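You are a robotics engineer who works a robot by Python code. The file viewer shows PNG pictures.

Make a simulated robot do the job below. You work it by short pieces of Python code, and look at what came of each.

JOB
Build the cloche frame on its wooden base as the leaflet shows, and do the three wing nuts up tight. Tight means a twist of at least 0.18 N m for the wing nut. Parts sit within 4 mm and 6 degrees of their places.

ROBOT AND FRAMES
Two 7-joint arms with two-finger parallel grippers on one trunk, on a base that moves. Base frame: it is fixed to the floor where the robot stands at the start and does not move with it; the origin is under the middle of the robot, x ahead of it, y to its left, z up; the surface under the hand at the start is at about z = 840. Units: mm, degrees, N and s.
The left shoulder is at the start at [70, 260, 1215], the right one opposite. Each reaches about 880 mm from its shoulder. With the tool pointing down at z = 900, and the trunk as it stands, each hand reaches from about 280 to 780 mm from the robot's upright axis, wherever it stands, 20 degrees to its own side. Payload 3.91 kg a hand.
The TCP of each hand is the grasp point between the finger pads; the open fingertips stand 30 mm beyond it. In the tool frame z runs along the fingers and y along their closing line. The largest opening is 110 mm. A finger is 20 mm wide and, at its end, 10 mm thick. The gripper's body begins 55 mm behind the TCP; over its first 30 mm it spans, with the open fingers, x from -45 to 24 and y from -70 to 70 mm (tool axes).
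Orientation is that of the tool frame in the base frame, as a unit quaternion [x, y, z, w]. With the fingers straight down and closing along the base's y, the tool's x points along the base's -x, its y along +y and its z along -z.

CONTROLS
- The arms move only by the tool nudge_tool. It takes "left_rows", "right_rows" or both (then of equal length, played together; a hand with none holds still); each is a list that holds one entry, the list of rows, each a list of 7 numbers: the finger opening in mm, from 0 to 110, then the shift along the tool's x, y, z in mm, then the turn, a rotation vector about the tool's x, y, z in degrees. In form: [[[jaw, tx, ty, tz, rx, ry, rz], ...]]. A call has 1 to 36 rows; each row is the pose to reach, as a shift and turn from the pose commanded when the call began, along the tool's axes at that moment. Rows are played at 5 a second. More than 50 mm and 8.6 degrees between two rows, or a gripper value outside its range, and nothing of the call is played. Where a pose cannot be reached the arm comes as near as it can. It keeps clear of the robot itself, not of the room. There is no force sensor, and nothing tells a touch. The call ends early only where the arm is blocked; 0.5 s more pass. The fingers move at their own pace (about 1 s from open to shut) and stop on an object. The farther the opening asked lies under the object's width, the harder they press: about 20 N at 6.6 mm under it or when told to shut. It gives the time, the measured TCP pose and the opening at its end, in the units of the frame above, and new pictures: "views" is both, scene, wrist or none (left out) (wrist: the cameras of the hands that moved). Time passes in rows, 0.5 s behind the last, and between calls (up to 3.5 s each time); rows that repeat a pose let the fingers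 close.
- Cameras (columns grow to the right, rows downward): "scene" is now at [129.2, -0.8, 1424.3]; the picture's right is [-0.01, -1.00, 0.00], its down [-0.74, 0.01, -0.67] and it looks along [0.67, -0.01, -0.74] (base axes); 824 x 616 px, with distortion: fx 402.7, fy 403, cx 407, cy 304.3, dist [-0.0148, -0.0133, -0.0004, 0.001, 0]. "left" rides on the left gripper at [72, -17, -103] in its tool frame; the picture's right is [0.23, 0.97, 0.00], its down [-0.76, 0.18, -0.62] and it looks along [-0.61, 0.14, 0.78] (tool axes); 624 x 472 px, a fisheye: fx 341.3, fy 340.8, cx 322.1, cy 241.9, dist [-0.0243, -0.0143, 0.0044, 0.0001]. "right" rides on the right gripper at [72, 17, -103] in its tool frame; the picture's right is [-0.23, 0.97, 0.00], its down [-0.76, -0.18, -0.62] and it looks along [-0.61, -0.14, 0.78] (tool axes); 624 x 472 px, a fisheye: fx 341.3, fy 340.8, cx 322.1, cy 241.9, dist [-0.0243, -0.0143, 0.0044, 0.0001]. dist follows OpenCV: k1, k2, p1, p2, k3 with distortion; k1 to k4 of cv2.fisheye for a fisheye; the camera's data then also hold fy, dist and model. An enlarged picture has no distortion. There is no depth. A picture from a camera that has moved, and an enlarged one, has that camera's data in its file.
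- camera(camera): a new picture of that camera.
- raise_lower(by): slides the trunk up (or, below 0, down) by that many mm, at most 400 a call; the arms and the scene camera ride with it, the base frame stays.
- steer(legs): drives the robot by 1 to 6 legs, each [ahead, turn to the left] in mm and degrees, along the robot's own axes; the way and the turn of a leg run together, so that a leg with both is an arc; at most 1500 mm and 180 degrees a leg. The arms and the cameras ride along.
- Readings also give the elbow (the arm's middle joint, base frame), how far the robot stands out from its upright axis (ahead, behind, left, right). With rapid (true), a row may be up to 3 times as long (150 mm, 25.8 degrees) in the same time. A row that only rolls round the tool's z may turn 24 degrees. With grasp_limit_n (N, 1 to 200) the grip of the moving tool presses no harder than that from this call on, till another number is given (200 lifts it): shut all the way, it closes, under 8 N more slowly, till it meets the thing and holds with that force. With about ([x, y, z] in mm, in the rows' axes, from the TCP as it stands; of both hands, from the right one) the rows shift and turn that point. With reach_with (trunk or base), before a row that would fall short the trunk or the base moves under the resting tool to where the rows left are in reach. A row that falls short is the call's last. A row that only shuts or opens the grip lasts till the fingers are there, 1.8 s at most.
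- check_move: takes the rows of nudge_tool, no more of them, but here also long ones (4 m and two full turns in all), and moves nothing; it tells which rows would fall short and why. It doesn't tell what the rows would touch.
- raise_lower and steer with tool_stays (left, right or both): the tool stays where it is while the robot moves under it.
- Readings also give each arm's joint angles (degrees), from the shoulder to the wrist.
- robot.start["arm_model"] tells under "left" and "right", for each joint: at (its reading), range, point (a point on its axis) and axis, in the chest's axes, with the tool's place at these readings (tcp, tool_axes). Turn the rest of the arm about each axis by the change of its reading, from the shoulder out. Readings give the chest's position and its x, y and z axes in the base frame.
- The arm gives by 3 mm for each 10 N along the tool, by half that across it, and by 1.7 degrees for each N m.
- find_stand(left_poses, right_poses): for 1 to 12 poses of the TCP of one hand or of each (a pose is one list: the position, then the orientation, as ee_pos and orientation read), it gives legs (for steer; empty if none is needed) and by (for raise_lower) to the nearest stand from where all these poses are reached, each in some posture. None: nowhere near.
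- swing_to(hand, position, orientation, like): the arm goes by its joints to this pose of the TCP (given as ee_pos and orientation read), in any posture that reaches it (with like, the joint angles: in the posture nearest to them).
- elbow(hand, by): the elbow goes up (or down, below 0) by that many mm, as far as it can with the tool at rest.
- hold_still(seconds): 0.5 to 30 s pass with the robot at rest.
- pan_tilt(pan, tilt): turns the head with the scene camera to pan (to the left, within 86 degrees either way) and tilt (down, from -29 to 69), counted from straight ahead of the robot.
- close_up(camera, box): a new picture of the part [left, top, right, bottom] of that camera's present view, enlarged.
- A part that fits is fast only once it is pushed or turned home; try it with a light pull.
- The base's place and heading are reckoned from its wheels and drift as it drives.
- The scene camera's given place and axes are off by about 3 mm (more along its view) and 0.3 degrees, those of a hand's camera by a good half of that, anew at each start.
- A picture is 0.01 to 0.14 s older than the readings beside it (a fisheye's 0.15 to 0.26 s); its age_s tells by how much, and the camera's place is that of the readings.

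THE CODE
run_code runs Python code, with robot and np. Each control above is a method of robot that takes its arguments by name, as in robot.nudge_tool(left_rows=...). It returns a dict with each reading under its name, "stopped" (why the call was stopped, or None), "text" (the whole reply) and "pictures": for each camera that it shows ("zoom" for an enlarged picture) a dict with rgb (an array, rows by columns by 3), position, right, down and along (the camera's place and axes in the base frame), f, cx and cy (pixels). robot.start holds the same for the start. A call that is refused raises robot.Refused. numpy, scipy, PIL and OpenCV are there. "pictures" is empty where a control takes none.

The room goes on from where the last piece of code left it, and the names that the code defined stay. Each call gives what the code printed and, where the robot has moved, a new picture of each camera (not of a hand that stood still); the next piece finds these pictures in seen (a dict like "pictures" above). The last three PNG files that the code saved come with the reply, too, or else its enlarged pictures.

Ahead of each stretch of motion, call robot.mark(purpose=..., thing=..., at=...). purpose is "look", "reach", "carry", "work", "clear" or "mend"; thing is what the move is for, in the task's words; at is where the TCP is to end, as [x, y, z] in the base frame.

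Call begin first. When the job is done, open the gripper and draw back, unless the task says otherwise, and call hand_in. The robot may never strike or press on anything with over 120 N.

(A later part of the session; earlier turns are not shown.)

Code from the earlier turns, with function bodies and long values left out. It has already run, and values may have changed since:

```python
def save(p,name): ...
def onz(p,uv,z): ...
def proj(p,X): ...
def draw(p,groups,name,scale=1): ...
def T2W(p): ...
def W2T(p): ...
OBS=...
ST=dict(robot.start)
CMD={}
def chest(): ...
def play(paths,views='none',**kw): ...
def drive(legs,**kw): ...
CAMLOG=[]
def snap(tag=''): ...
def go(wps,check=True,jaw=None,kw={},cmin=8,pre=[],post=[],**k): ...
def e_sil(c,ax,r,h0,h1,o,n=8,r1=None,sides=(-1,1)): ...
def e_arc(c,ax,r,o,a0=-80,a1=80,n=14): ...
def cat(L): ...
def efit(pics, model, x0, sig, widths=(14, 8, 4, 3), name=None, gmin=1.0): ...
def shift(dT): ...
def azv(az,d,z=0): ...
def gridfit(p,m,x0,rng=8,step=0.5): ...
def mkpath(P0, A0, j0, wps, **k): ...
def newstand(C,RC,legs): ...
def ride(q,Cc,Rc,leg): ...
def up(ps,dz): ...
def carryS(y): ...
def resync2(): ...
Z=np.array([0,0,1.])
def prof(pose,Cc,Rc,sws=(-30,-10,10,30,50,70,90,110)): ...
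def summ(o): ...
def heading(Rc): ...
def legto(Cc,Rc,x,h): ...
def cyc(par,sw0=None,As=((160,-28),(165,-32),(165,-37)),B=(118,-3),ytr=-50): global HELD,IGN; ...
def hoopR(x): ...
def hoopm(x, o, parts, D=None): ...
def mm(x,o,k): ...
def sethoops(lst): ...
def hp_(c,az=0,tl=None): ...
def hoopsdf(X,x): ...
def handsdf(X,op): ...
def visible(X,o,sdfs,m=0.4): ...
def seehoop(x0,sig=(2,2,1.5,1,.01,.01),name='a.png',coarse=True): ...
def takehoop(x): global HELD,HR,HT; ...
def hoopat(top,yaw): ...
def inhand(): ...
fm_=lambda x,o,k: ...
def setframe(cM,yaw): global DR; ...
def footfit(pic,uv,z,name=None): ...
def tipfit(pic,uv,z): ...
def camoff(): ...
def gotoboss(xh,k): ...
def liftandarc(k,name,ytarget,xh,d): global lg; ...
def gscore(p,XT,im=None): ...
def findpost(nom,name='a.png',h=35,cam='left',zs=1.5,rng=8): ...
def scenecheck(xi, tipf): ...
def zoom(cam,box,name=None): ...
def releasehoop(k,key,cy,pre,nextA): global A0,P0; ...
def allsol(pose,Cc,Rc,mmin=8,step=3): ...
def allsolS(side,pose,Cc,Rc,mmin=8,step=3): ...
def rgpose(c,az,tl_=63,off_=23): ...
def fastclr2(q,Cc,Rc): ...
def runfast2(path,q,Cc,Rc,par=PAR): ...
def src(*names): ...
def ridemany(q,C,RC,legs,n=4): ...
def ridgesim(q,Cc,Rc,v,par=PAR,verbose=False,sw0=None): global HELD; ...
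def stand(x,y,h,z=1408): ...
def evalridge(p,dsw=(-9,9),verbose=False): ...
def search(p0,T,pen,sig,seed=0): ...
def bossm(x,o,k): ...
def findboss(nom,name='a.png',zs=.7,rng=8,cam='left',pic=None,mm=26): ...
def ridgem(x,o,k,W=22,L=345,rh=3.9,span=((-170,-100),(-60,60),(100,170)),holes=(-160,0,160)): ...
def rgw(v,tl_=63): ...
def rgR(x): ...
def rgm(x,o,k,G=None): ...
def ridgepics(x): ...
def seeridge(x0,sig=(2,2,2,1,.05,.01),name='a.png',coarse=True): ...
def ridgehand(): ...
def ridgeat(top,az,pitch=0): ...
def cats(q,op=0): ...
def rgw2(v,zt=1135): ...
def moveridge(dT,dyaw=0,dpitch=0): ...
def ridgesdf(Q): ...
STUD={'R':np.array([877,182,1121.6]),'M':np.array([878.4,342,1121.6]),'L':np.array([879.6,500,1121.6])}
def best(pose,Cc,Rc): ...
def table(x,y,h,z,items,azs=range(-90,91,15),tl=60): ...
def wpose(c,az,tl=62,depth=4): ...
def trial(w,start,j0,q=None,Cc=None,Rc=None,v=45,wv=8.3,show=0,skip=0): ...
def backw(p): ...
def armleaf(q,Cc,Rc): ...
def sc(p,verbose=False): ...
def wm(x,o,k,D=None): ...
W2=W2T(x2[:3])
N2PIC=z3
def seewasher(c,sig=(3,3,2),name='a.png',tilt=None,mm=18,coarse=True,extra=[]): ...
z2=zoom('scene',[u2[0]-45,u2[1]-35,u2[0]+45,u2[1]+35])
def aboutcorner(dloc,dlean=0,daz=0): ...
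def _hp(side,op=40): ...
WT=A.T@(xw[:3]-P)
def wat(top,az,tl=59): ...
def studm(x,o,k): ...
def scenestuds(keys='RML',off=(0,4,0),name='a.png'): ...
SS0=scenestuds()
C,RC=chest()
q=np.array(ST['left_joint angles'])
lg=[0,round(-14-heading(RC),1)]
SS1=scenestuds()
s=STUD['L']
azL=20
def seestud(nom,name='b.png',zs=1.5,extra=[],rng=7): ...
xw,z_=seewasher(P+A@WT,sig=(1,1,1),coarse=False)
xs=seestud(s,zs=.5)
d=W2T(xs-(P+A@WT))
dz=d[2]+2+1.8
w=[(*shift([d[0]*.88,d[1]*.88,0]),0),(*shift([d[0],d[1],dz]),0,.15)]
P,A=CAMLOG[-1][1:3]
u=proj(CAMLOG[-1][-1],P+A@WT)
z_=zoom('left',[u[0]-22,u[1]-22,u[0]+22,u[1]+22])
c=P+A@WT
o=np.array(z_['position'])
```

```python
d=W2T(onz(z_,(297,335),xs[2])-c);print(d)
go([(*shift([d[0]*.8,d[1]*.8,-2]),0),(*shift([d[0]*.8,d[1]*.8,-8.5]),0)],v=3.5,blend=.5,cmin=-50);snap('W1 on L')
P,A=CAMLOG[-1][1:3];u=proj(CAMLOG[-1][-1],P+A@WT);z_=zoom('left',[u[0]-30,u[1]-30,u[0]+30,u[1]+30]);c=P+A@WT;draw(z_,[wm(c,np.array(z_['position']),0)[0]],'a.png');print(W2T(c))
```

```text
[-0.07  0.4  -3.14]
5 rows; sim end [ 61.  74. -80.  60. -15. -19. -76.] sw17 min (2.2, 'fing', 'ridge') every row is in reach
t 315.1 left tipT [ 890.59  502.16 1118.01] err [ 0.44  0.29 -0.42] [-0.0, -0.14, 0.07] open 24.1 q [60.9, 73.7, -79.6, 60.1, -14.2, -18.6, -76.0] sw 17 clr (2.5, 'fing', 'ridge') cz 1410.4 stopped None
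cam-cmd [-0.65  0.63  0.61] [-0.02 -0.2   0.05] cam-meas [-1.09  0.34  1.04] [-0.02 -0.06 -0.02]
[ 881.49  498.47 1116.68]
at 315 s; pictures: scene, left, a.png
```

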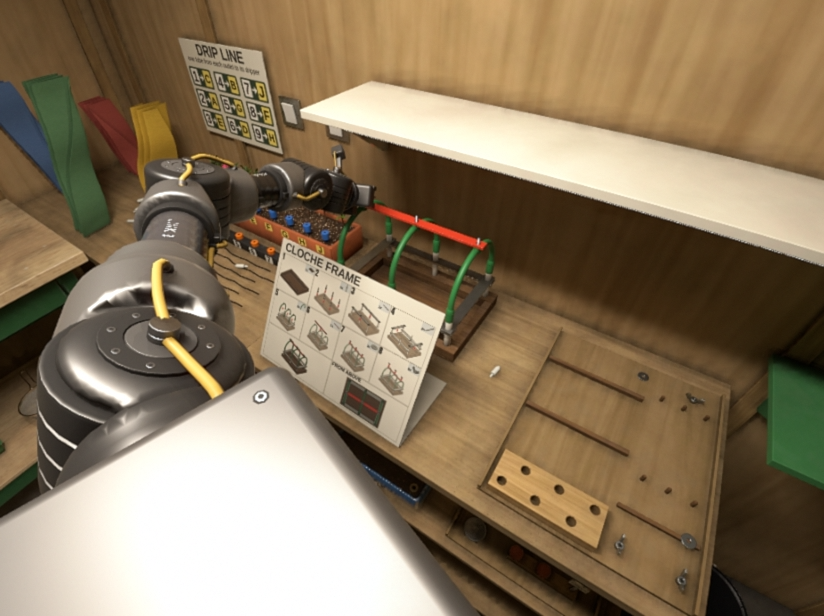

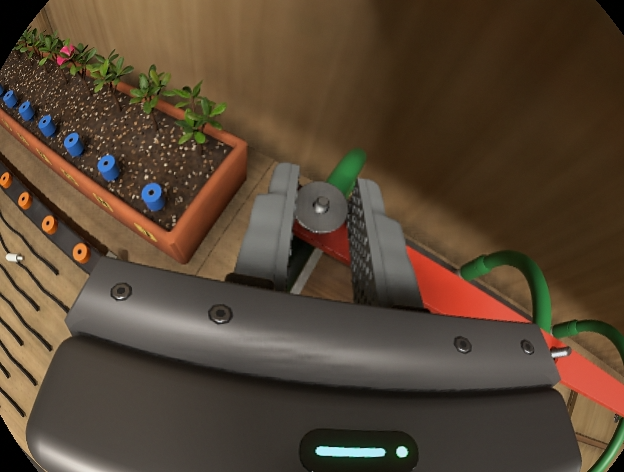

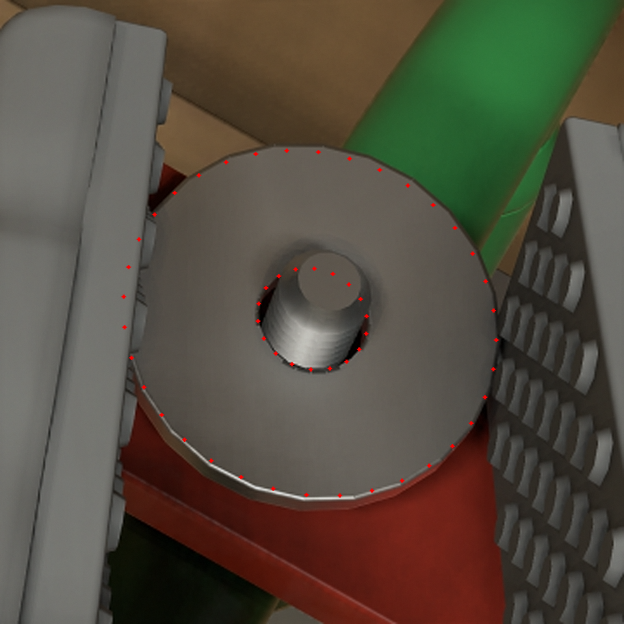

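```python
STUD['L'][:2]=[882.4,498.3]
print('rim foot',[W2T(onz(z2,u,850)).round(1) for u in[(50,0),(620,412)]] if 0 else '')
pe=[c_ for c_ in CAMLOG if c_[0]=='over W1'][-1][-1]
print('rim foot',[W2T(onz(N2PIC,u,850)).round(1) for u in[(28,0),(620,428)]],'rim top inner',[[W2T(onz(N2PIC,u,z)).round(1) for u in[(190,0),(620,318)]] for z in(860,862)],W2)
W2n=W2+[-1,-3.5,-1]
for k in('rack','rimN','rimR'):OBS[k]=tuple(np.array(v,float) for v in OBS[k])
pw=wpose(W2n-[0,0,1],-65,55.5,3.8);HELD=None
P0,A0=CMD['left'];s=STUD['L']
w=[(P0+T2W(azv(20,-22,10)),A0,33,.6),(*wat([838,400,1128],15),33),(*wat([822,125,1127],2),33),(*wat([775,-40,1030],-14,57),33),(*wat([690,-250,945],-45,56),32),(*up(pw,36),32),(*up(pw,30),32,.15)]
trial(w,(P0,A0),33,skip=1,show=3)
```

```text
rim foot 
rim foot [array([ 589.9, -398.8,  850. ]), array([ 516.6, -398.8,  850. ])] rim top inner [[array([ 577.4, -400.8,  860. ]), array([ 525.8, -399.8,  860. ])], [array([ 577.6, -398.5,  862. ]), array([ 526.6, -397.5,  862. ])]] [ 621.85 -374.18  860.  ]
   25 11fing/ridge e0 j2:29 dq9 sw-1 [  55.    6. -107.   63.    3.  -18. -105.]
   25 11fing/ridge e0 j2:28 dq9 sw3 [  57.    6. -112.   63.    5.  -18. -100.]
[ 882.  498. 1122.] [ 61.  75. -80.  63. -15. -20. -75.] 17 (5.6, 'fing', 'ridge')
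[ 846.  400. 1130.] [ 61.  80. -81.  87. -15. -34. -72.] 16 (24.5, 'fing', 'ridge')
[ 838.  264. 1130.] [ 63.  74. -81. 100. -20. -47. -69.] 11 (33.7, 'fing', 'ridge')
[ 829.  128. 1128.] [ 66.  62. -81. 105. -27. -58. -65.] 6 (35.6, 'fing', 'hoopR')
[ 798.   11. 1063.] [ 63.  51. -91. 104. -10. -59. -77.] 5 (53.7, 'body', 'leaf')
[ 756. -108. 1006.] [  62.   39. -100.   99.    4.  -53.  -89.] 5 (69.0, 'w5', 'leaf')
[ 706. -230.  957.] [  61.   26. -106.   88.    7.  -41.  -95.] 4 (91.3, 'fore', 'leaf')
[ 644. -348.  912.] [  59.   12. -110.   72.    6.  -25.  -99.] 3 (50.1, 'body', 'rack')
[ 624. -384.  892.] [  57.    6. -112.   63.    5.  -18. -100.] 4 (23.6, 'fing', 'rimR')
at 315 s; pictures: none, as the robot has not moved
```

```python
robot.mark(purpose='clear',thing='first washer',at=w[0][0].round().tolist())
play({'left':[(33,P0,A0)]+mkpath(P0,A0,33,[(*w[0][:2],33)],v=16)});snap('W1 released')
z_=zoom('left',[270,130,370,230]);save(z_,'b.png')
robot.mark(purpose='reach',thing='second washer',at=pw[0].round().tolist())
go(w[1:],v=47,w=8.3,blend=15,cmin=8,jaw=33);snap('over W2');xw,z_=seewasher(T2W(W2n),sig=(3,3,.7))
```

```text
t 316.8 left tipT [ 870.22  493.92 1127.18] err [ 0.7  -0.43 -1.32] [0.03, -0.3, 0.08] open 33.2 q [60.1, 77.9, -79.3, 68.7, -14.7, -22.7, -74.1] sw 17 clr (11.6, 'fing', 'ridge') cz 1410.4 stopped None
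cam-cmd [ 0.16 -0.39 -1.35] [ 0.   -0.13  0.04] cam-meas [-0.54  0.04 -0.03] [-0.02  0.17 -0.04]
23 rows; sim end [  55.    6. -107.   63.    3.  -18. -105.] sw-2 min (12.5, 'fing', 'ridge') every row is in reach
t 321.7 left tipT [ 626.35 -383.49  891.91] err [ 1.06  1.64 -0.61] [-0.36, 0.19, -0.29] open 32.0 q [56.7, 6.5, -109.4, 64.2, 4.4, -18.2, -102.1] sw 1 clr (25.7, 'fing', 'rimR') cz 1408.1 stopped None
cam-cmd [0.16 1.17 0.69] [-0.33  0.11 -0.22] cam-meas [-0.9  -0.48  1.3 ] [ 0.03 -0.08  0.08]
  fit n 53 med 0.58 inl 0.64 sd [0.02 0.08 0.2 ]
  fit n 53 med 0.54 inl 0.75 sd [0.02 0.07 0.19]
washer top [ 619.8  -377.8   858.41] [] rel. to pad corner (ahead,left,up) [ -0.89  -1.47 -26.56]
at 322 s; pictures: scene, left, b.png, a.png
```

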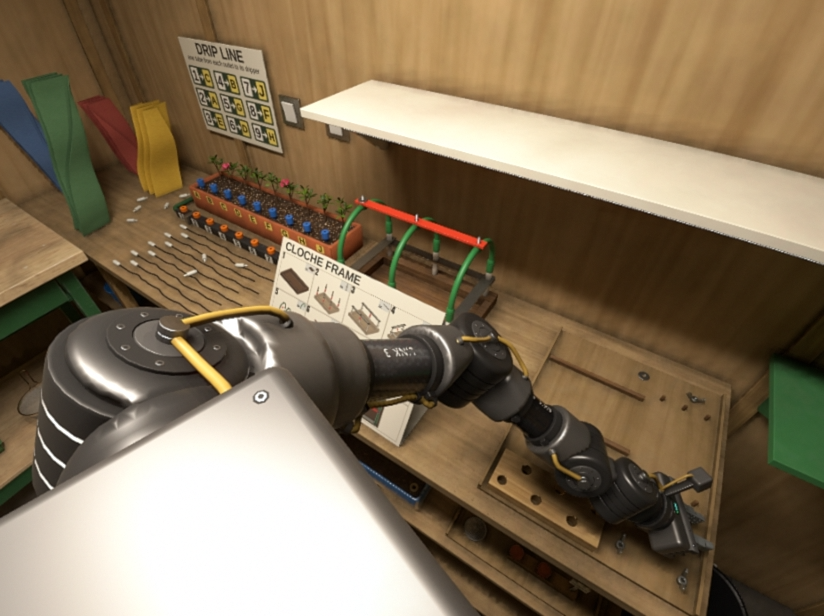

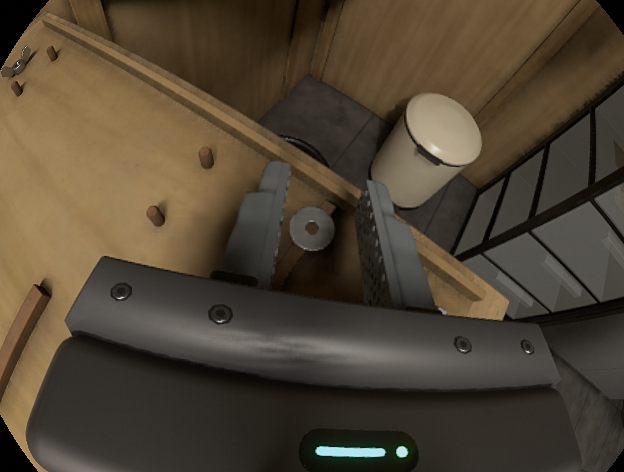

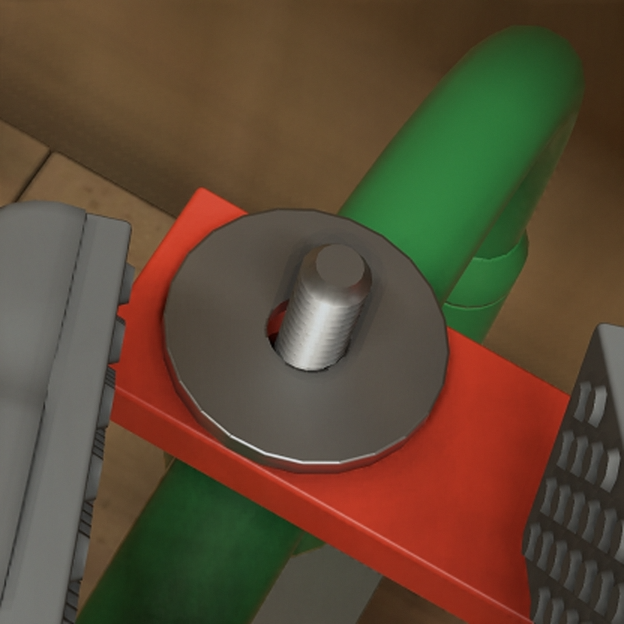

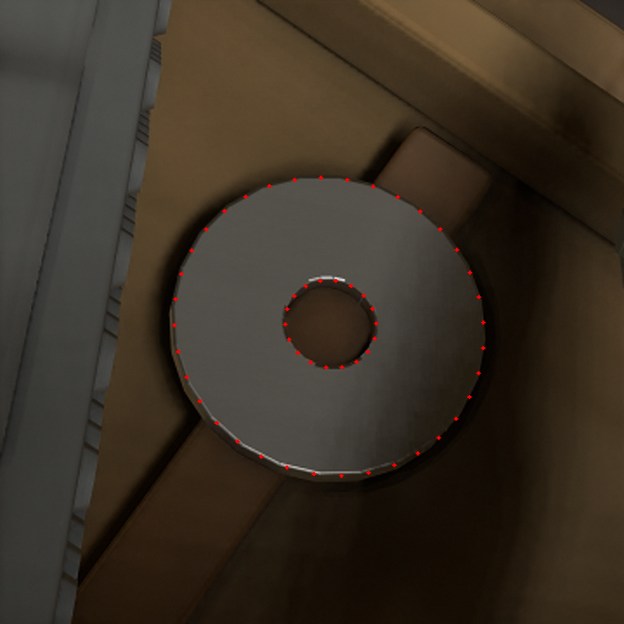

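```python
P1=aboutcorner([0.9,-1.4,-31.0])
go([(*up(P1,14),32),(*up(P1,3),32,.6),(*P1,32,.15)],v=18,blend=3,cmin=-1);snap('astride W2');xw,z_=seewasher(xw)
```

```text
6 rows; sim end [  53.    3. -110.   56.    7.  -14. -103.] sw-0 min (2.2, 'fing', 'rimR') every row is in reach
t 323.2 left tipT [ 623.73 -385.97  862.51] err [-0.67  0.57  0.99] [-0.36, 0.19, -0.29] open 32.0 q [53.3, 3.4, -110.2, 55.9, 6.7, -13.8, -103.1] sw 0 clr (2.3, 'fing', 'rimR') cz 1407.2 stopped None
cam-cmd [-0.47 -1.56  0.32] [-0.37  0.13 -0.31] cam-meas [ 0.2  -2.13 -0.66] [-0.01 -0.06 -0.01]
  fit n 53 med 0.63 inl 0.64 sd [0.02 0.06 0.14]
  fit n 52 med 0.56 inl 0.77 sd [0.02 0.07 0.14]
washer top [ 620.81 -380.3   858.48] [] rel. to pad corner (ahead,left,up) [-1.34  1.55  4.87]
at 323 s; pictures: scene, left, a.png
```

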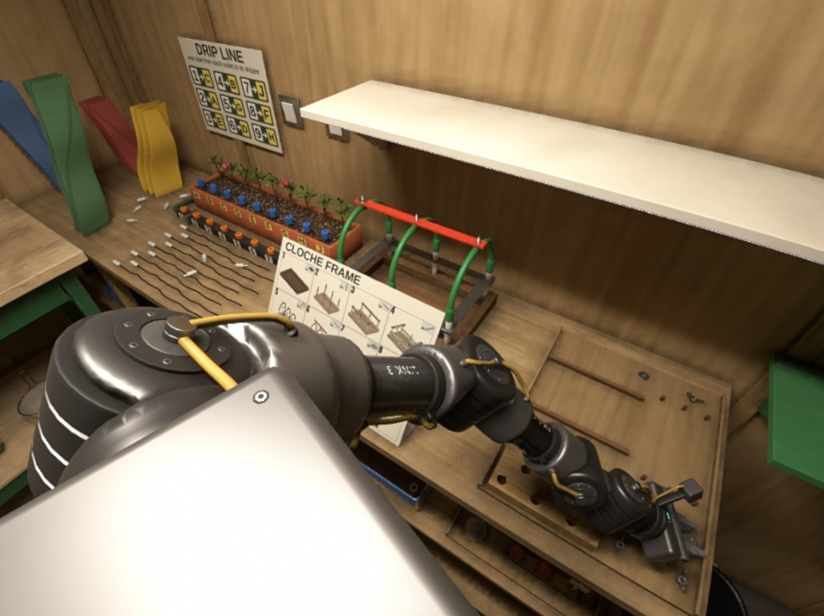

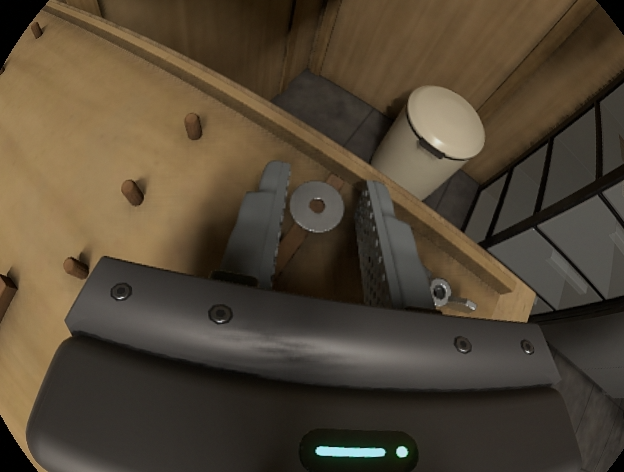

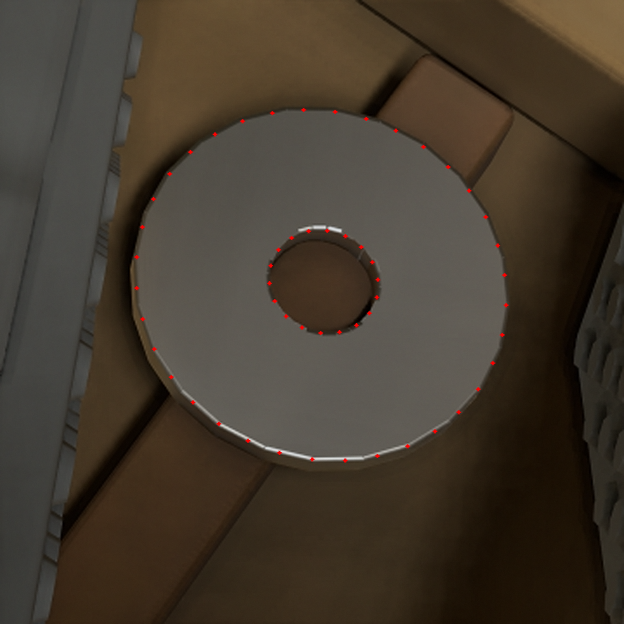

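```python
P1=aboutcorner([0.2,1.2,0]);go([(*P1,32)],v=7,cmin=-5,post=[0],n=1);snap('W2 gripped');xw,z_=seewasher(xw,name='c.png')
assert 23<ST['left_opening']<25.5
def takewasher(xw):
    global WT,HELD,WN
    P,A=CAMLOG[-1][1:3];WT=A.T@(xw[:3]-P);WN=A.T@Z;HELD=np.array([WT+A.T@[12.4*np.cos(a),12.4*np.sin(a),-2] for a in np.linspace(0,6.28,12)])
takewasher(xw)
def heldwasher(name='a.png'):
    P,A=CAMLOG[-1][1:3];n=A@WN;xw,z_=seewasher(np.r_[P+A@WT,n[:2]/n[2]],sig=(1,1,1,.02,.02),coarse=False,name=name);print('   shift in grip',A.T@(xw[:3]-P)-WT);return xw
s=STUD['M']+[0.8,2.5,0];azL=10
robot.mark(purpose='carry',thing='second washer',at=wat(s,azL)[0].round().tolist())
w=[(*shift([0,0,30]),0,.7),(*wat([690,-250,950],-45,56),0),(*wat([775,-40,1030],-14,57),0),(*wat([822,125,1127],2),0),(*wat([842,290,1128],azL-2),0),(*wat(s+azv(azL,-28,6),azL),0),(*wat(s+azv(azL,-23,6),azL),0,.12)]
trial(w,CMD['left'],0,skip=1)
go(w,v=47,w=8.3,blend=15,cmin=3);snap('W2 short of M');xw=heldwasher();xs=seestud(s,zs=.5);P,A=CAMLOG[-1][1:3];print('stud - washer',W2T(xs-(P+A@WT)))
```

```text
2 rows; sim end [  53.    3. -110.   56.    6.  -14. -103.] sw0 min (2.2, 'fing', 'rimR') every row is in reach
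t 324.0 left tipT [ 626.08 -387.08  863.31] err [ 0.51 -0.87  1.79] [-0.36, 0.19, -0.29] open 22.1 q [53.4, 3.5, -110.1, 56.0, 6.6, -13.8, -103.0] sw 0 clr (4.2, 'fing', 'rimR') cz 1407.2 stopped None
cam-cmd [-0.49  0.5   1.  ] [-0.21  0.05 -0.24] cam-meas [-1.    1.37 -0.79] [ 0.15 -0.14  0.06]
  fit n 40 med 0.71 inl 0.60 sd [0.03 0.09 0.19]
  fit n 37 med 0.62 inl 0.70 sd [0.03 0.09 0.19]
washer top [ 620.22 -377.72  858.41] [] rel. to pad corner (ahead,left,up) [-2.19 -0.04  4.16]
Traceback (most recent call last):
  File "code267", line 2, in <module>
    assert 23<ST['left_opening']<25.5
           ^^^^^^^^^^^^^^^^^^^^^^^^^^
AssertionError
at 324 s; pictures: scene, left, c.png
```

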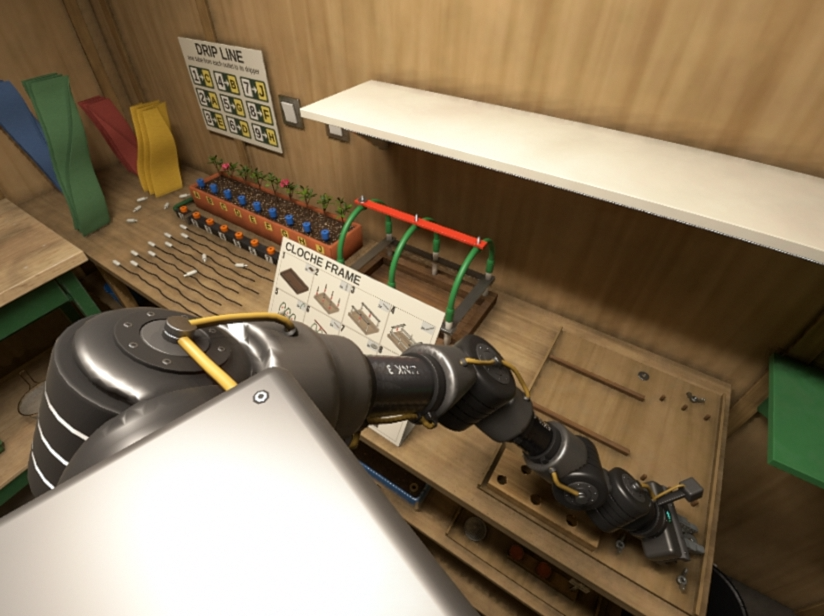

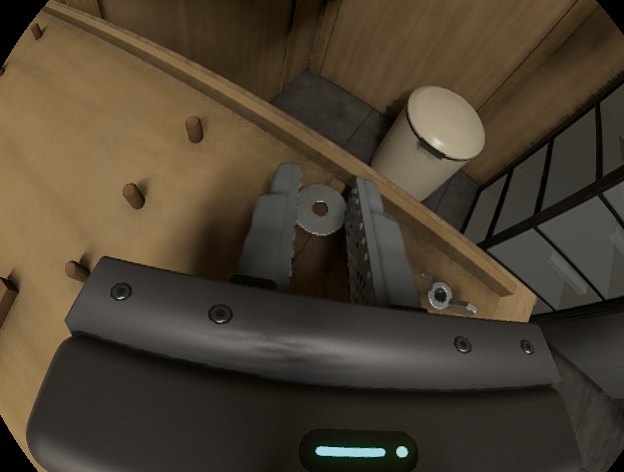

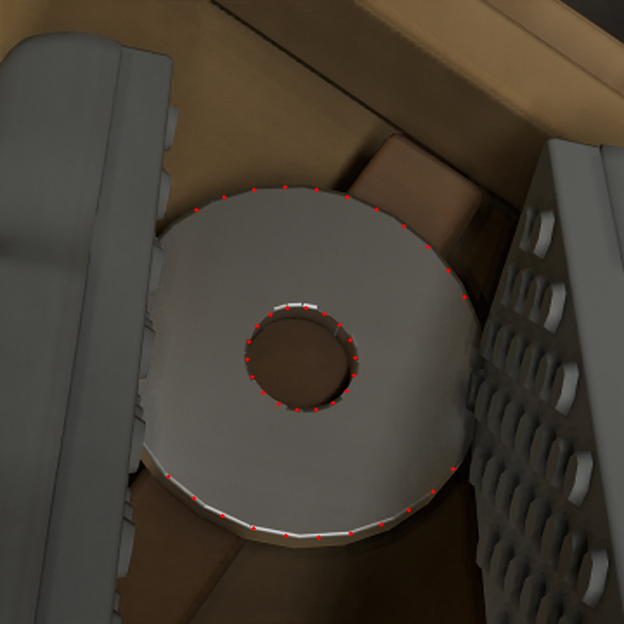

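```python
def takewasher(xw):
    global WT,HELD,WN
    P,A=CAMLOG[-1][1:3];WT=A.T@(xw[:3]-P);WN=A.T@Z;HELD=np.array([WT+A.T@[12.4*np.cos(a),12.4*np.sin(a),-2] for a in np.linspace(0,6.28,12)])
takewasher(xw)
def heldwasher(name='a.png'):
    P,A=CAMLOG[-1][1:3];n=A@WN;xw,z_=seewasher(np.r_[P+A@WT,n[:2]/n[2]],sig=(1,1,1,.02,.02),coarse=False,name=name);print('   shift in grip',A.T@(xw[:3]-P)-WT);return xw
s=STUD['M']+[0.8,2.5,0];azL=10
robot.mark(purpose='carry',thing='second washer',at=wat(s,azL)[0].round().tolist())
go([(*shift([0,0,14]),0)],v=7,cmin=0);snap('W2 lifted');xw=heldwasher()
```

```text
4 rows; sim end [  55.    5. -110.   60.    5.  -16. -103.] sw0 min (4.9, 'fing', 'rimR') every row is in reach
t 325.2 left tipT [ 625.15 -387.15  876.34] err [-0.5  -1.02  0.89] [-0.16, 0.13, -0.15] open 22.1 q [54.8, 4.9, -109.7, 59.9, 5.6, -16.1, -102.8] sw 0 clr (11.0, 'fing', 'rimR') cz 1407.2 stopped None
cam-cmd [-2.13 -0.54  1.6 ] [-0.22  0.16 -0.2 ] cam-meas [-1.63  0.48  0.71] [-0.06  0.02 -0.05]
  fit n 40 med 0.69 inl 0.62 sd [0.03 0.16 0.37 0.01 0.01]
  fit n 35 med 0.50 inl 0.83 sd [0.03 0.2  0.46 0.01 0.01]
washer top [ 618.4  -378.05  874.8 ] [ 0.05 -0.01] rel. to pad corner (ahead,left,up) [-2.89  0.13  5.96]
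   shift in grip [ 1.09 -0.16 -1.61]
at 325 s; pictures: scene, left, a.png
```

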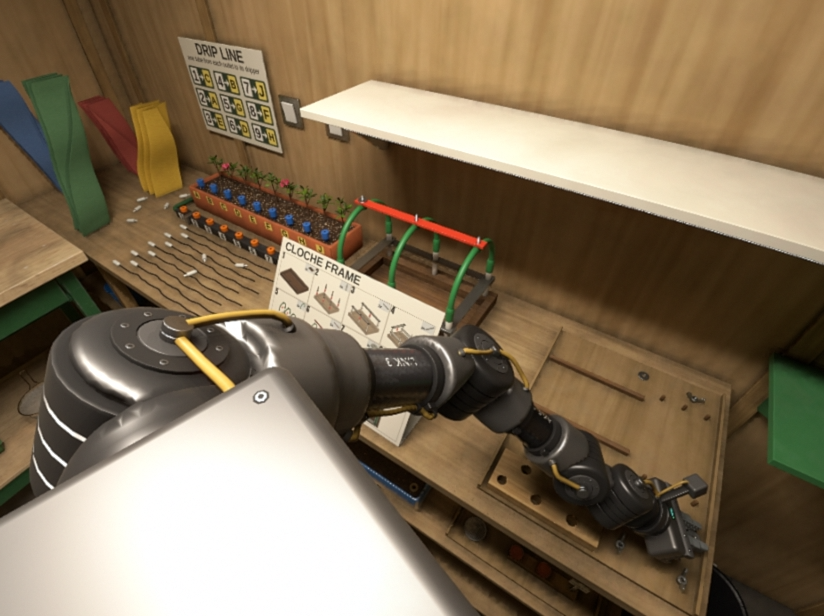

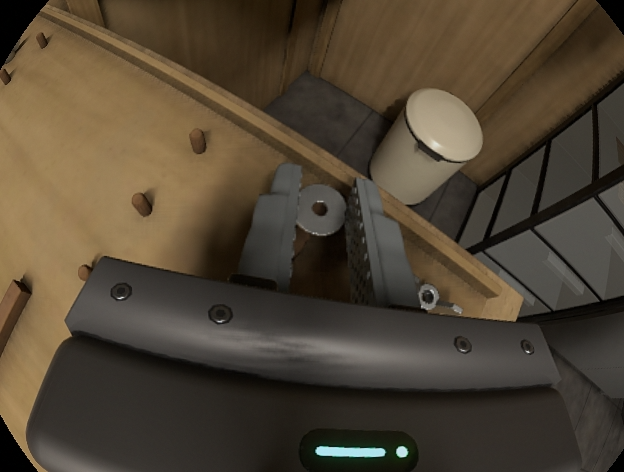

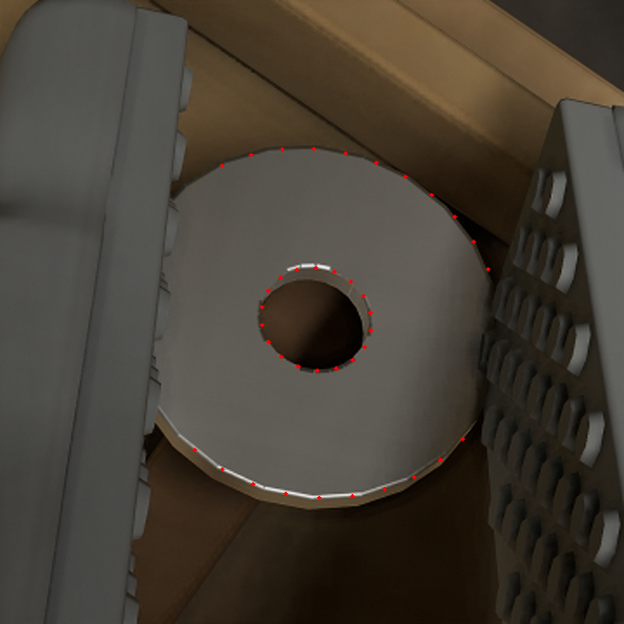

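```python
P,A=CAMLOG[-1][1:3];WT=(WT+A.T@(xw[:3]-P))/2;n=np.r_[xw[3:],1];WN=A.T@n/np.linalg.norm(n)
w=[(*shift([5,15,22]),0,.7),(*wat([690,-250,950],-45,56),0),(*wat([775,-40,1030],-14,57),0),(*wat([822,125,1127],2),0),(*wat([842,290,1128],azL-2),0),(*wat(s+azv(azL,-28,6),azL),0),(*wat(s+azv(azL,-23,6),azL),0,.12)]
trial(w,CMD['left'],0,skip=1)
go(w,v=45,w=8.3,blend=15,cmin=3);snap('W2 short of M');xw=heldwasher();xs=seestud(s,zs=.5);P,A=CAMLOG[-1][1:3];print('stud - washer',W2T(xs-(P+A@WT)))
```

```text
21 6held/hoopM e0 j2:32 dq7 sw13 [ 65.  76. -82.  89. -17. -36. -73.]
   21 6held/hoopM e0 j2:32 dq7 sw15 [ 69.  76. -89.  89. -17. -35. -72.]
21 rows; sim end [ 65.  76. -82.  89. -17. -36. -73.] sw13 min (6.4, 'held', 'hoopM') every row is in reach
t 329.8 left tipT [ 866.99  337.23 1130.65] err [ 0.05 -0.17 -0.59] [-0.21, 0.17, -0.01] open 22.1 q [63.1, 75.8, -80.4, 88.4, -17.5, -35.4, -73.5] sw 13 clr (6.5, 'held', 'hoopM') cz 1408.9 stopped None
cam-cmd [-1.05  0.32 -0.01] [-0.22  0.11 -0.01] cam-meas [-1.1   0.48  0.57] [-0.01 -0.07  0.  ]
  fit n 39 med 0.54 inl 0.67 sd [0.21 0.02 0.42 0.01 0.01]
  fit n 39 med 0.45 inl 0.82 sd [0.19 0.02 0.37 0.01 0.01]
washer top [ 856.6   335.03 1127.9 ] [-0.03  0.02] rel. to pad corner (ahead,left,up) [-3.01  0.1   5.26]
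   shift in grip [ 0.2  -0.06 -0.35]
  fit n 29 med 0.48 inl 0.76 sd [0.28 0.02 0.42]
stud tip [ 879.38  337.82 1120.95]
stud - washer [22.58  2.82 -6.59]
at 330 s; pictures: scene, left, a.png, b.png
```

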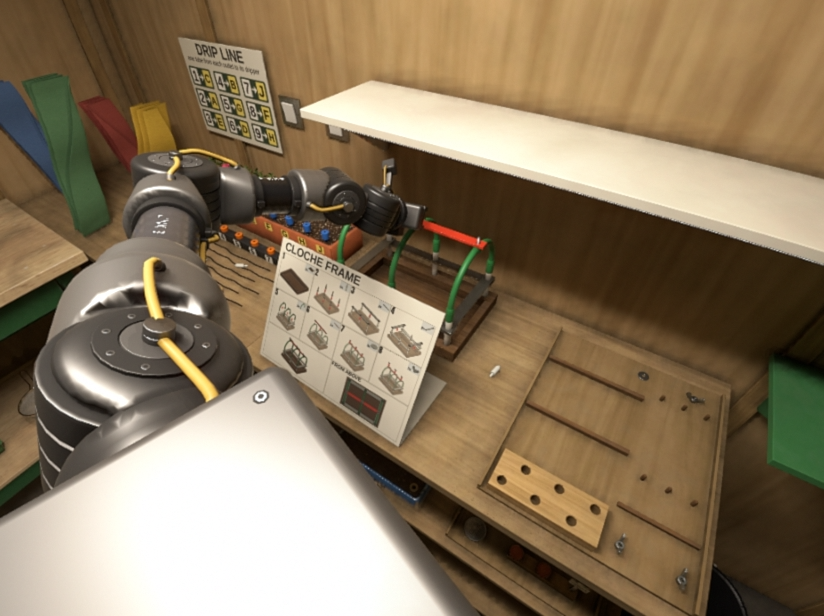

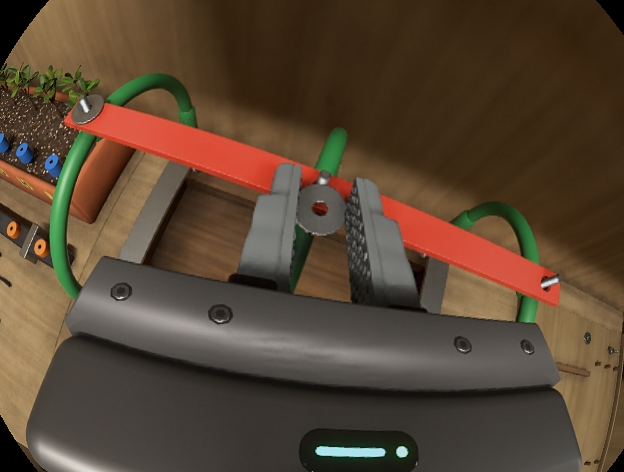

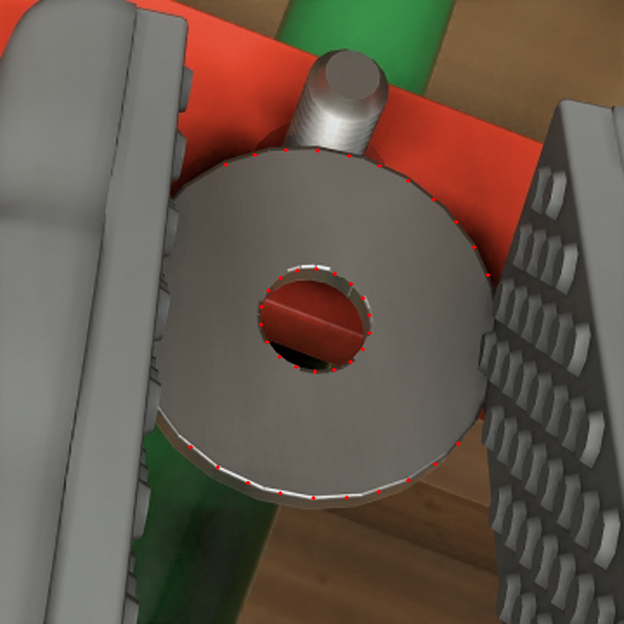

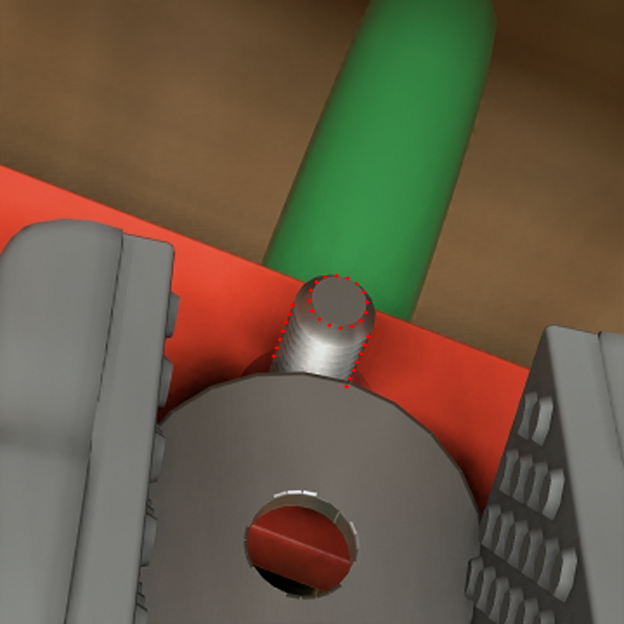

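```python
def overstud(xs,tag):
    global z_,c
    P,A=CAMLOG[-1][1:3];d=W2T(xs-(P+A@WT));dz=d[2]+2+1.8
    go([(*shift([d[0]*.88,d[1]*.88,0]),0),(*shift([d[0],d[1],dz]),0,.15)],v=14,blend=1,cmin=-50);snap(tag)
    P,A=CAMLOG[-1][1:3];c=P+A@WT;u=proj(CAMLOG[-1][-1],c);z_=zoom('left',[u[0]-22,u[1]-22,u[0]+22,u[1]+22]);o=np.array(z_['position'])
    draw(z_,[wm(c,o,0)[0],e_arc(np.r_[c[:2],xs[2]],Z,2.0,o,-180,160,16)[0]],'a.png');print(W2T(c),W2T(xs),'expected tip pixel',proj(z_,np.r_[c[:2],xs[2]]))
overstud(xs,'W2 over M')
```

```text
6 rows; sim end [ 64.  73. -80.  82. -18. -33. -75.] sw12 min (2.0, 'held', 'hoopM') every row is in reach
t 331.5 left tipT [ 890.08  340.74 1127.05] err [ 0.57  0.53 -1.39] [-0.21, 0.17, -0.01] open 22.1 q [63.8, 72.8, -79.9, 82.6, -17.8, -32.8, -75.0] sw 12 clr (5.3, 'cam', 'lamp') cz 1408.9 stopped None
cam-cmd [-0.26 -0.53 -0.74] [-0.17  0.12 -0.14] cam-meas [-0.83 -1.06  0.65] [ 0.04 -0.05 -0.13]
[ 880.17  336.96 1124.02] [ 879.38  337.82 1120.95] expected tip pixel [306.39 338.18]
at 332 s; pictures: scene, left, a.png
```

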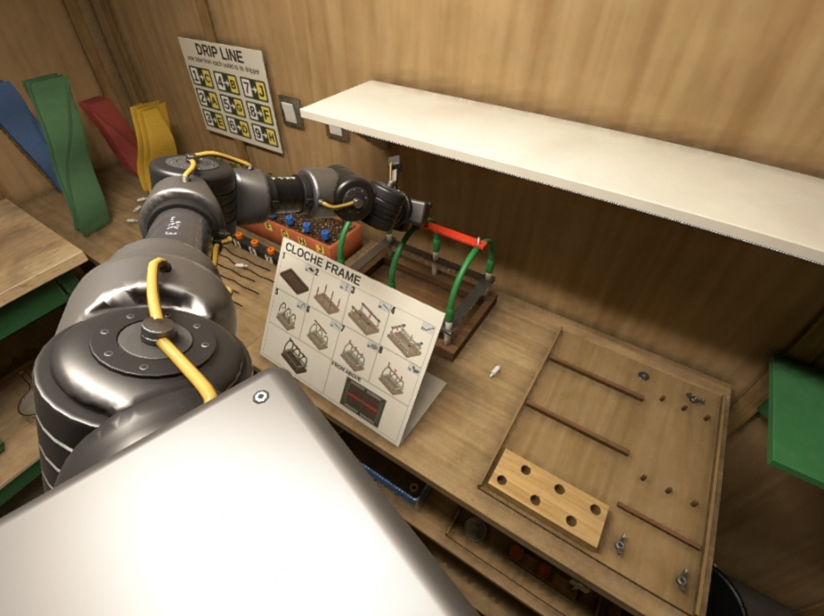

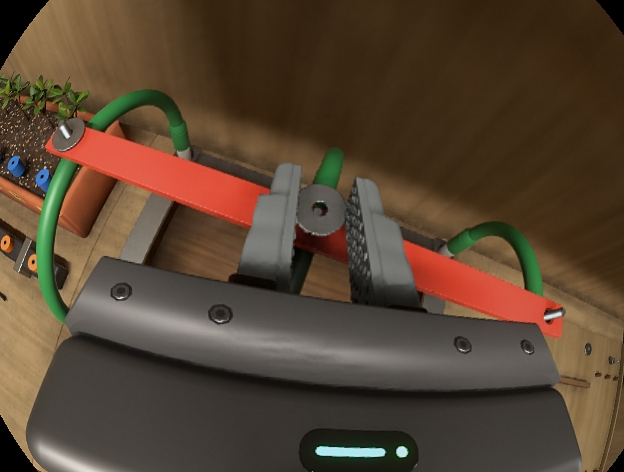

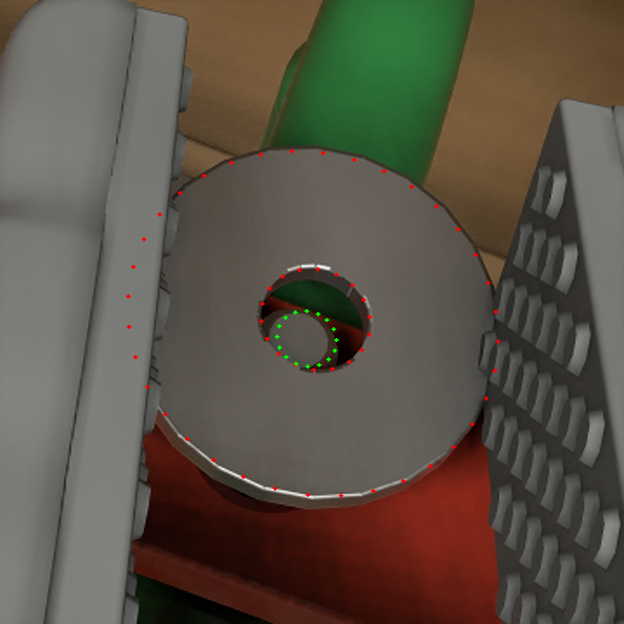

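```python
def downstud(px,tag,dz=-9.3):
    d=W2T(onz(z_,px,xs[2])-c);print(d)
    go([(*shift([d[0]*.8,d[1]*.8,-2]),0),(*shift([d[0]*.8,d[1]*.8,dz]),0)],v=3.5,blend=.5,cmin=-50);snap(tag)
    P,A=CAMLOG[-1][1:3];cc=P+A@WT;u=proj(CAMLOG[-1][-1],cc);zz=zoom('left',[u[0]-30,u[1]-30,u[0]+30,u[1]+30]);draw(zz,[wm(cc,np.array(zz['position']),0)[0]],'a.png');print(W2T(cc))
downstud((299,338),'W2 on M')
pl=CAMLOG[-1][-1];STUD['M'][:2]=[879.8,337.8]
xR=seestud(STUD['R']+[0.5,2,0],zs=.3);print(W2T(xR)-STUD['R'])
S_=robot.camera(camera='scene')['pictures']['scene'];zb=zoom('scene',[625,360,715,420]);save(zb,'c.png')
```

```text
[-0.17  0.47 -3.07]
5 rows; sim end [ 63.  72. -81.  82. -16. -33. -75.] sw12 min (3.0, 'fing', 'ridge') every row is in reach
t 332.7 left tipT [ 890.12  340.66 1119.1 ] err [ 0.7   0.16 -0.09] [-0.24, 0.07, -0.17] open 22.1 q [65.6, 72.4, -84.0, 81.9, -16.0, -32.3, -74.2] sw 14 clr (1.5, 'fing', 'ridge') cz 1406.0 stopped None
cam-cmd [-0.97  0.55 -0.31] [-0.15  0.09 -0.06] cam-meas [-1.67  0.39 -0.21] [0.09 0.02 0.11]
[ 879.33  338.44 1115.17]
  fit n 30 med 0.44 inl 0.77 sd [0.17 0.36 0.28]
stud tip [ 876.54  178.6  1121.39]
[-1.17  2.21 -0.21]
at 333 s; pictures: scene, left, a.png, b.png, c.png
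```

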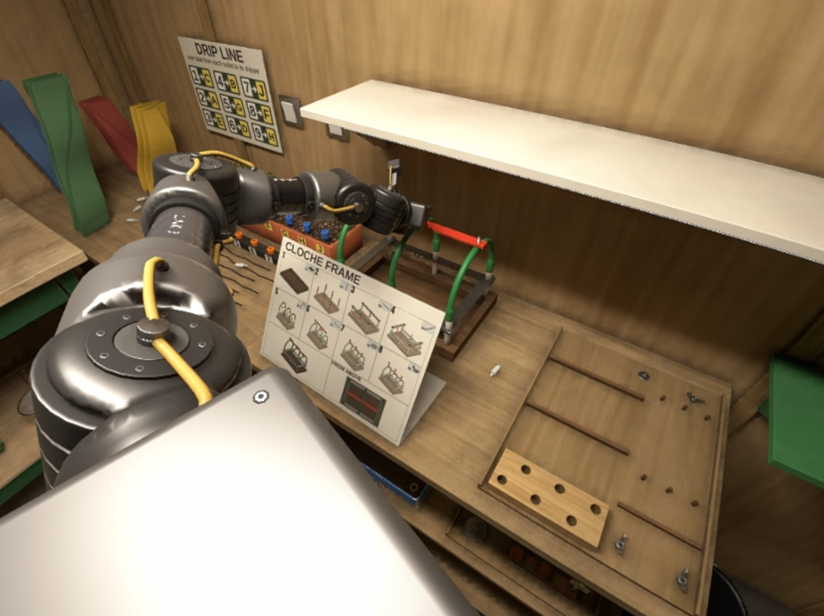

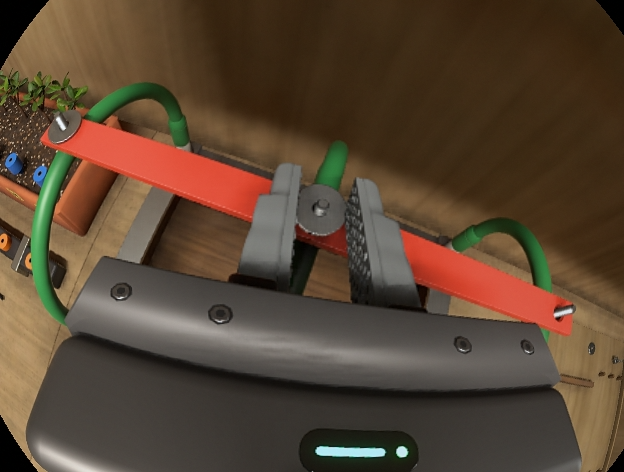

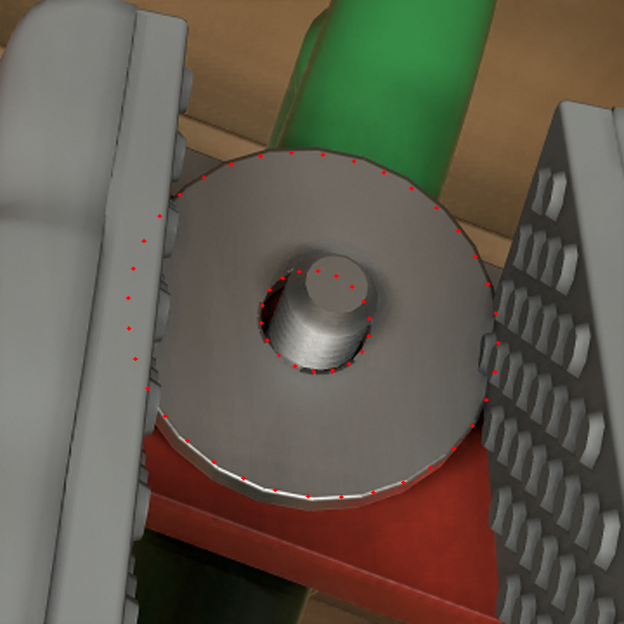

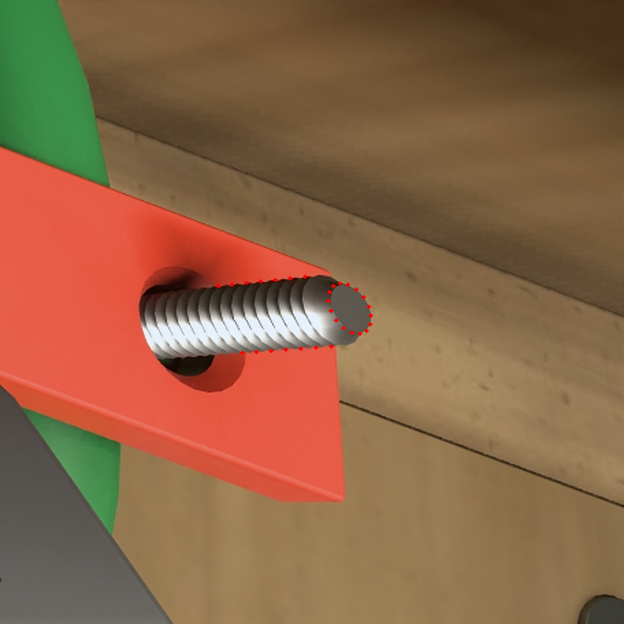

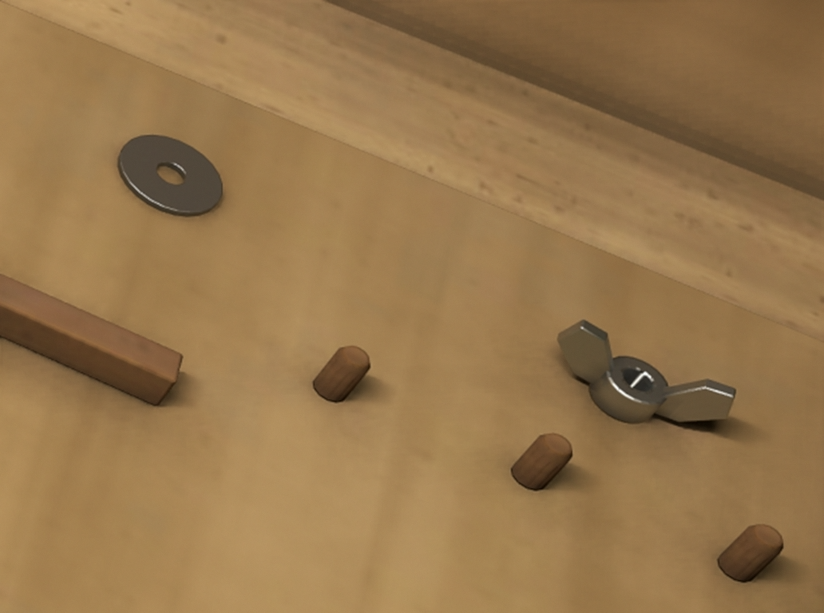

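```python
STUD['R'][:2]=[876.8,178.4];setframe(STUD['M'][:2],-0.95)
t1,t2=W2T(onz(zb,(572,330),866)),W2T(onz(zb,(735,388),866));print(t1,t2,np.degrees(np.arctan2(*(t1-t2)[1::-1])),np.linalg.norm(t1-t2))
W3=W2T(onz(zb,(171,173),852));N3=W2T(onz(zb,(636,377),859));print(W3,N3)
zn=zoom('scene',[600,520,710,600]);save(zn,'a.png')
C,RC=chest();print(C,heading(RC))
IT=[('W3',np.array([953,-244,852.])),('N3',np.array([942,-351,854.])),('R',STUD['R']+[0,0,6])]
for lg in([100,-3],[110,-8]):
    C2,R2=newstand(C,RC,lg)
    for z in(1330,1280,1230):table(*C2[:2].round(),round(heading(R2)),z,IT,azs=range(-45,46,10),tl=61)
```

```text
[ 939.06 -335.    866.  ] [ 942.3  -370.57  866.  ] 95.20107674486668 35.71776069325421
[ 949.46 -245.28  852.  ] [ 939.51 -352.3   859.  ]
[  71.3 -112.4 1406. ] -14.318349491648572
stand (np.float64(168.0), np.float64(-140.0), -17, 1330) shoulder [ 311.   88. 1330.]
   az:  -45      -35      -25      -15       -5        5       15       25       35       45    
    W3  39/21*   44/24*   51/28*   60/37*   70/33*   70/27*   70/14*     .        .        .    
    N3  72/29*   72/27*   72/24*   72/17*     .        .        .        .        .        .    
     R  36/46*   52/39*   65/33*   76/28*   81/24*   81/23*   53/13*   29/19*   29/10    23/ 2  
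stand (np.float64(168.0), np.float64(-140.0), -17, 1280) shoulder [ 311.   88. 1280.]
   az:  -45      -35      -25      -15       -5        5       15       25       35       45    
    W3  30/17*   41/18*   42/25*   54/31*   61/36*   70/32*   71/25*   69/12      .        .    
    N3  61/36*   72/34*   72/30*   72/25*   62/18*     .        .        .        .        .    
     R  36/43*     x        x      76/26*   82/22*   79/21*   60/ 5    23/11    12/ 5      x    
stand (np.float64(168.0), np.float64(-140.0), -17, 1230) shoulder [ 311.   88. 1230.]
   az:  -45      -35      -25      -15       -5        5       15       25       35       45    
    W3  25/14*   32/17*   37/23*   50/29*   61/38*   64/35*   70/29*   70/21*     .        .    
    N3  59/34*   61/37*   72/34*   72/29*   63/23*   31/15*     .        .        .        .    
     R  36/28*   52/26*   66/18*   77/26*   83/11    84/10    71/ 0    20/ 3    -6/ 0      x    
stand (np.float64(176.0), np.float64(-147.0), -22, 1330) shoulder [ 338.   68. 1330.]
   az:  -45      -35      -25      -15       -5        5       15       25       35       45    
    W3  45/22*   47/25*   49/30*   62/34*   71/42*   71/37*   71/31*   70/21*     .        .    
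    N3  68/41*   72/39*   72/36*   72/31*   62/24*   29/12      .        .        .        .    
     R    x        x        x        x        x      82/18*   52/11    30/18*   29/10    15/ 1  
stand (np.float64(176.0), np.float64(-147.0), -22, 1280) shoulder [ 338.   68. 1280.]
   az:  -45      -35      -25      -15       -5        5       15       25       35       45    
    W3  33/21*   42/21*   47/25*   53/32*   70/39*   69/42*   71/36*   71/29*   43/18*     .    
    N3  66/38*   70/43*   72/40*   72/36*   62/30*   33/22*     .        .        .        .    
     R    x        x        x        x        x      79/ 4      x      23/11    28/ 4      x    
stand (np.float64(176.0), np.float64(-147.0), -22, 1230) shoulder [ 338.   68. 1230.]
   az:  -45      -35      -25      -15       -5        5       15       25       35       45    
    W3  34/13*   39/16*   38/23*   51/29*   67/38*   75/42*   76/35*   63/29*   42/24*     .    
    N3  54/33*   61/39*   72/43*   72/39*   62/33*   33/27*    1/19      .        .        .    
     R    x        x        x        x        x     -29/ 5    69/ 1     1/ 5      x        x
at 333 s; pictures: a.png
```

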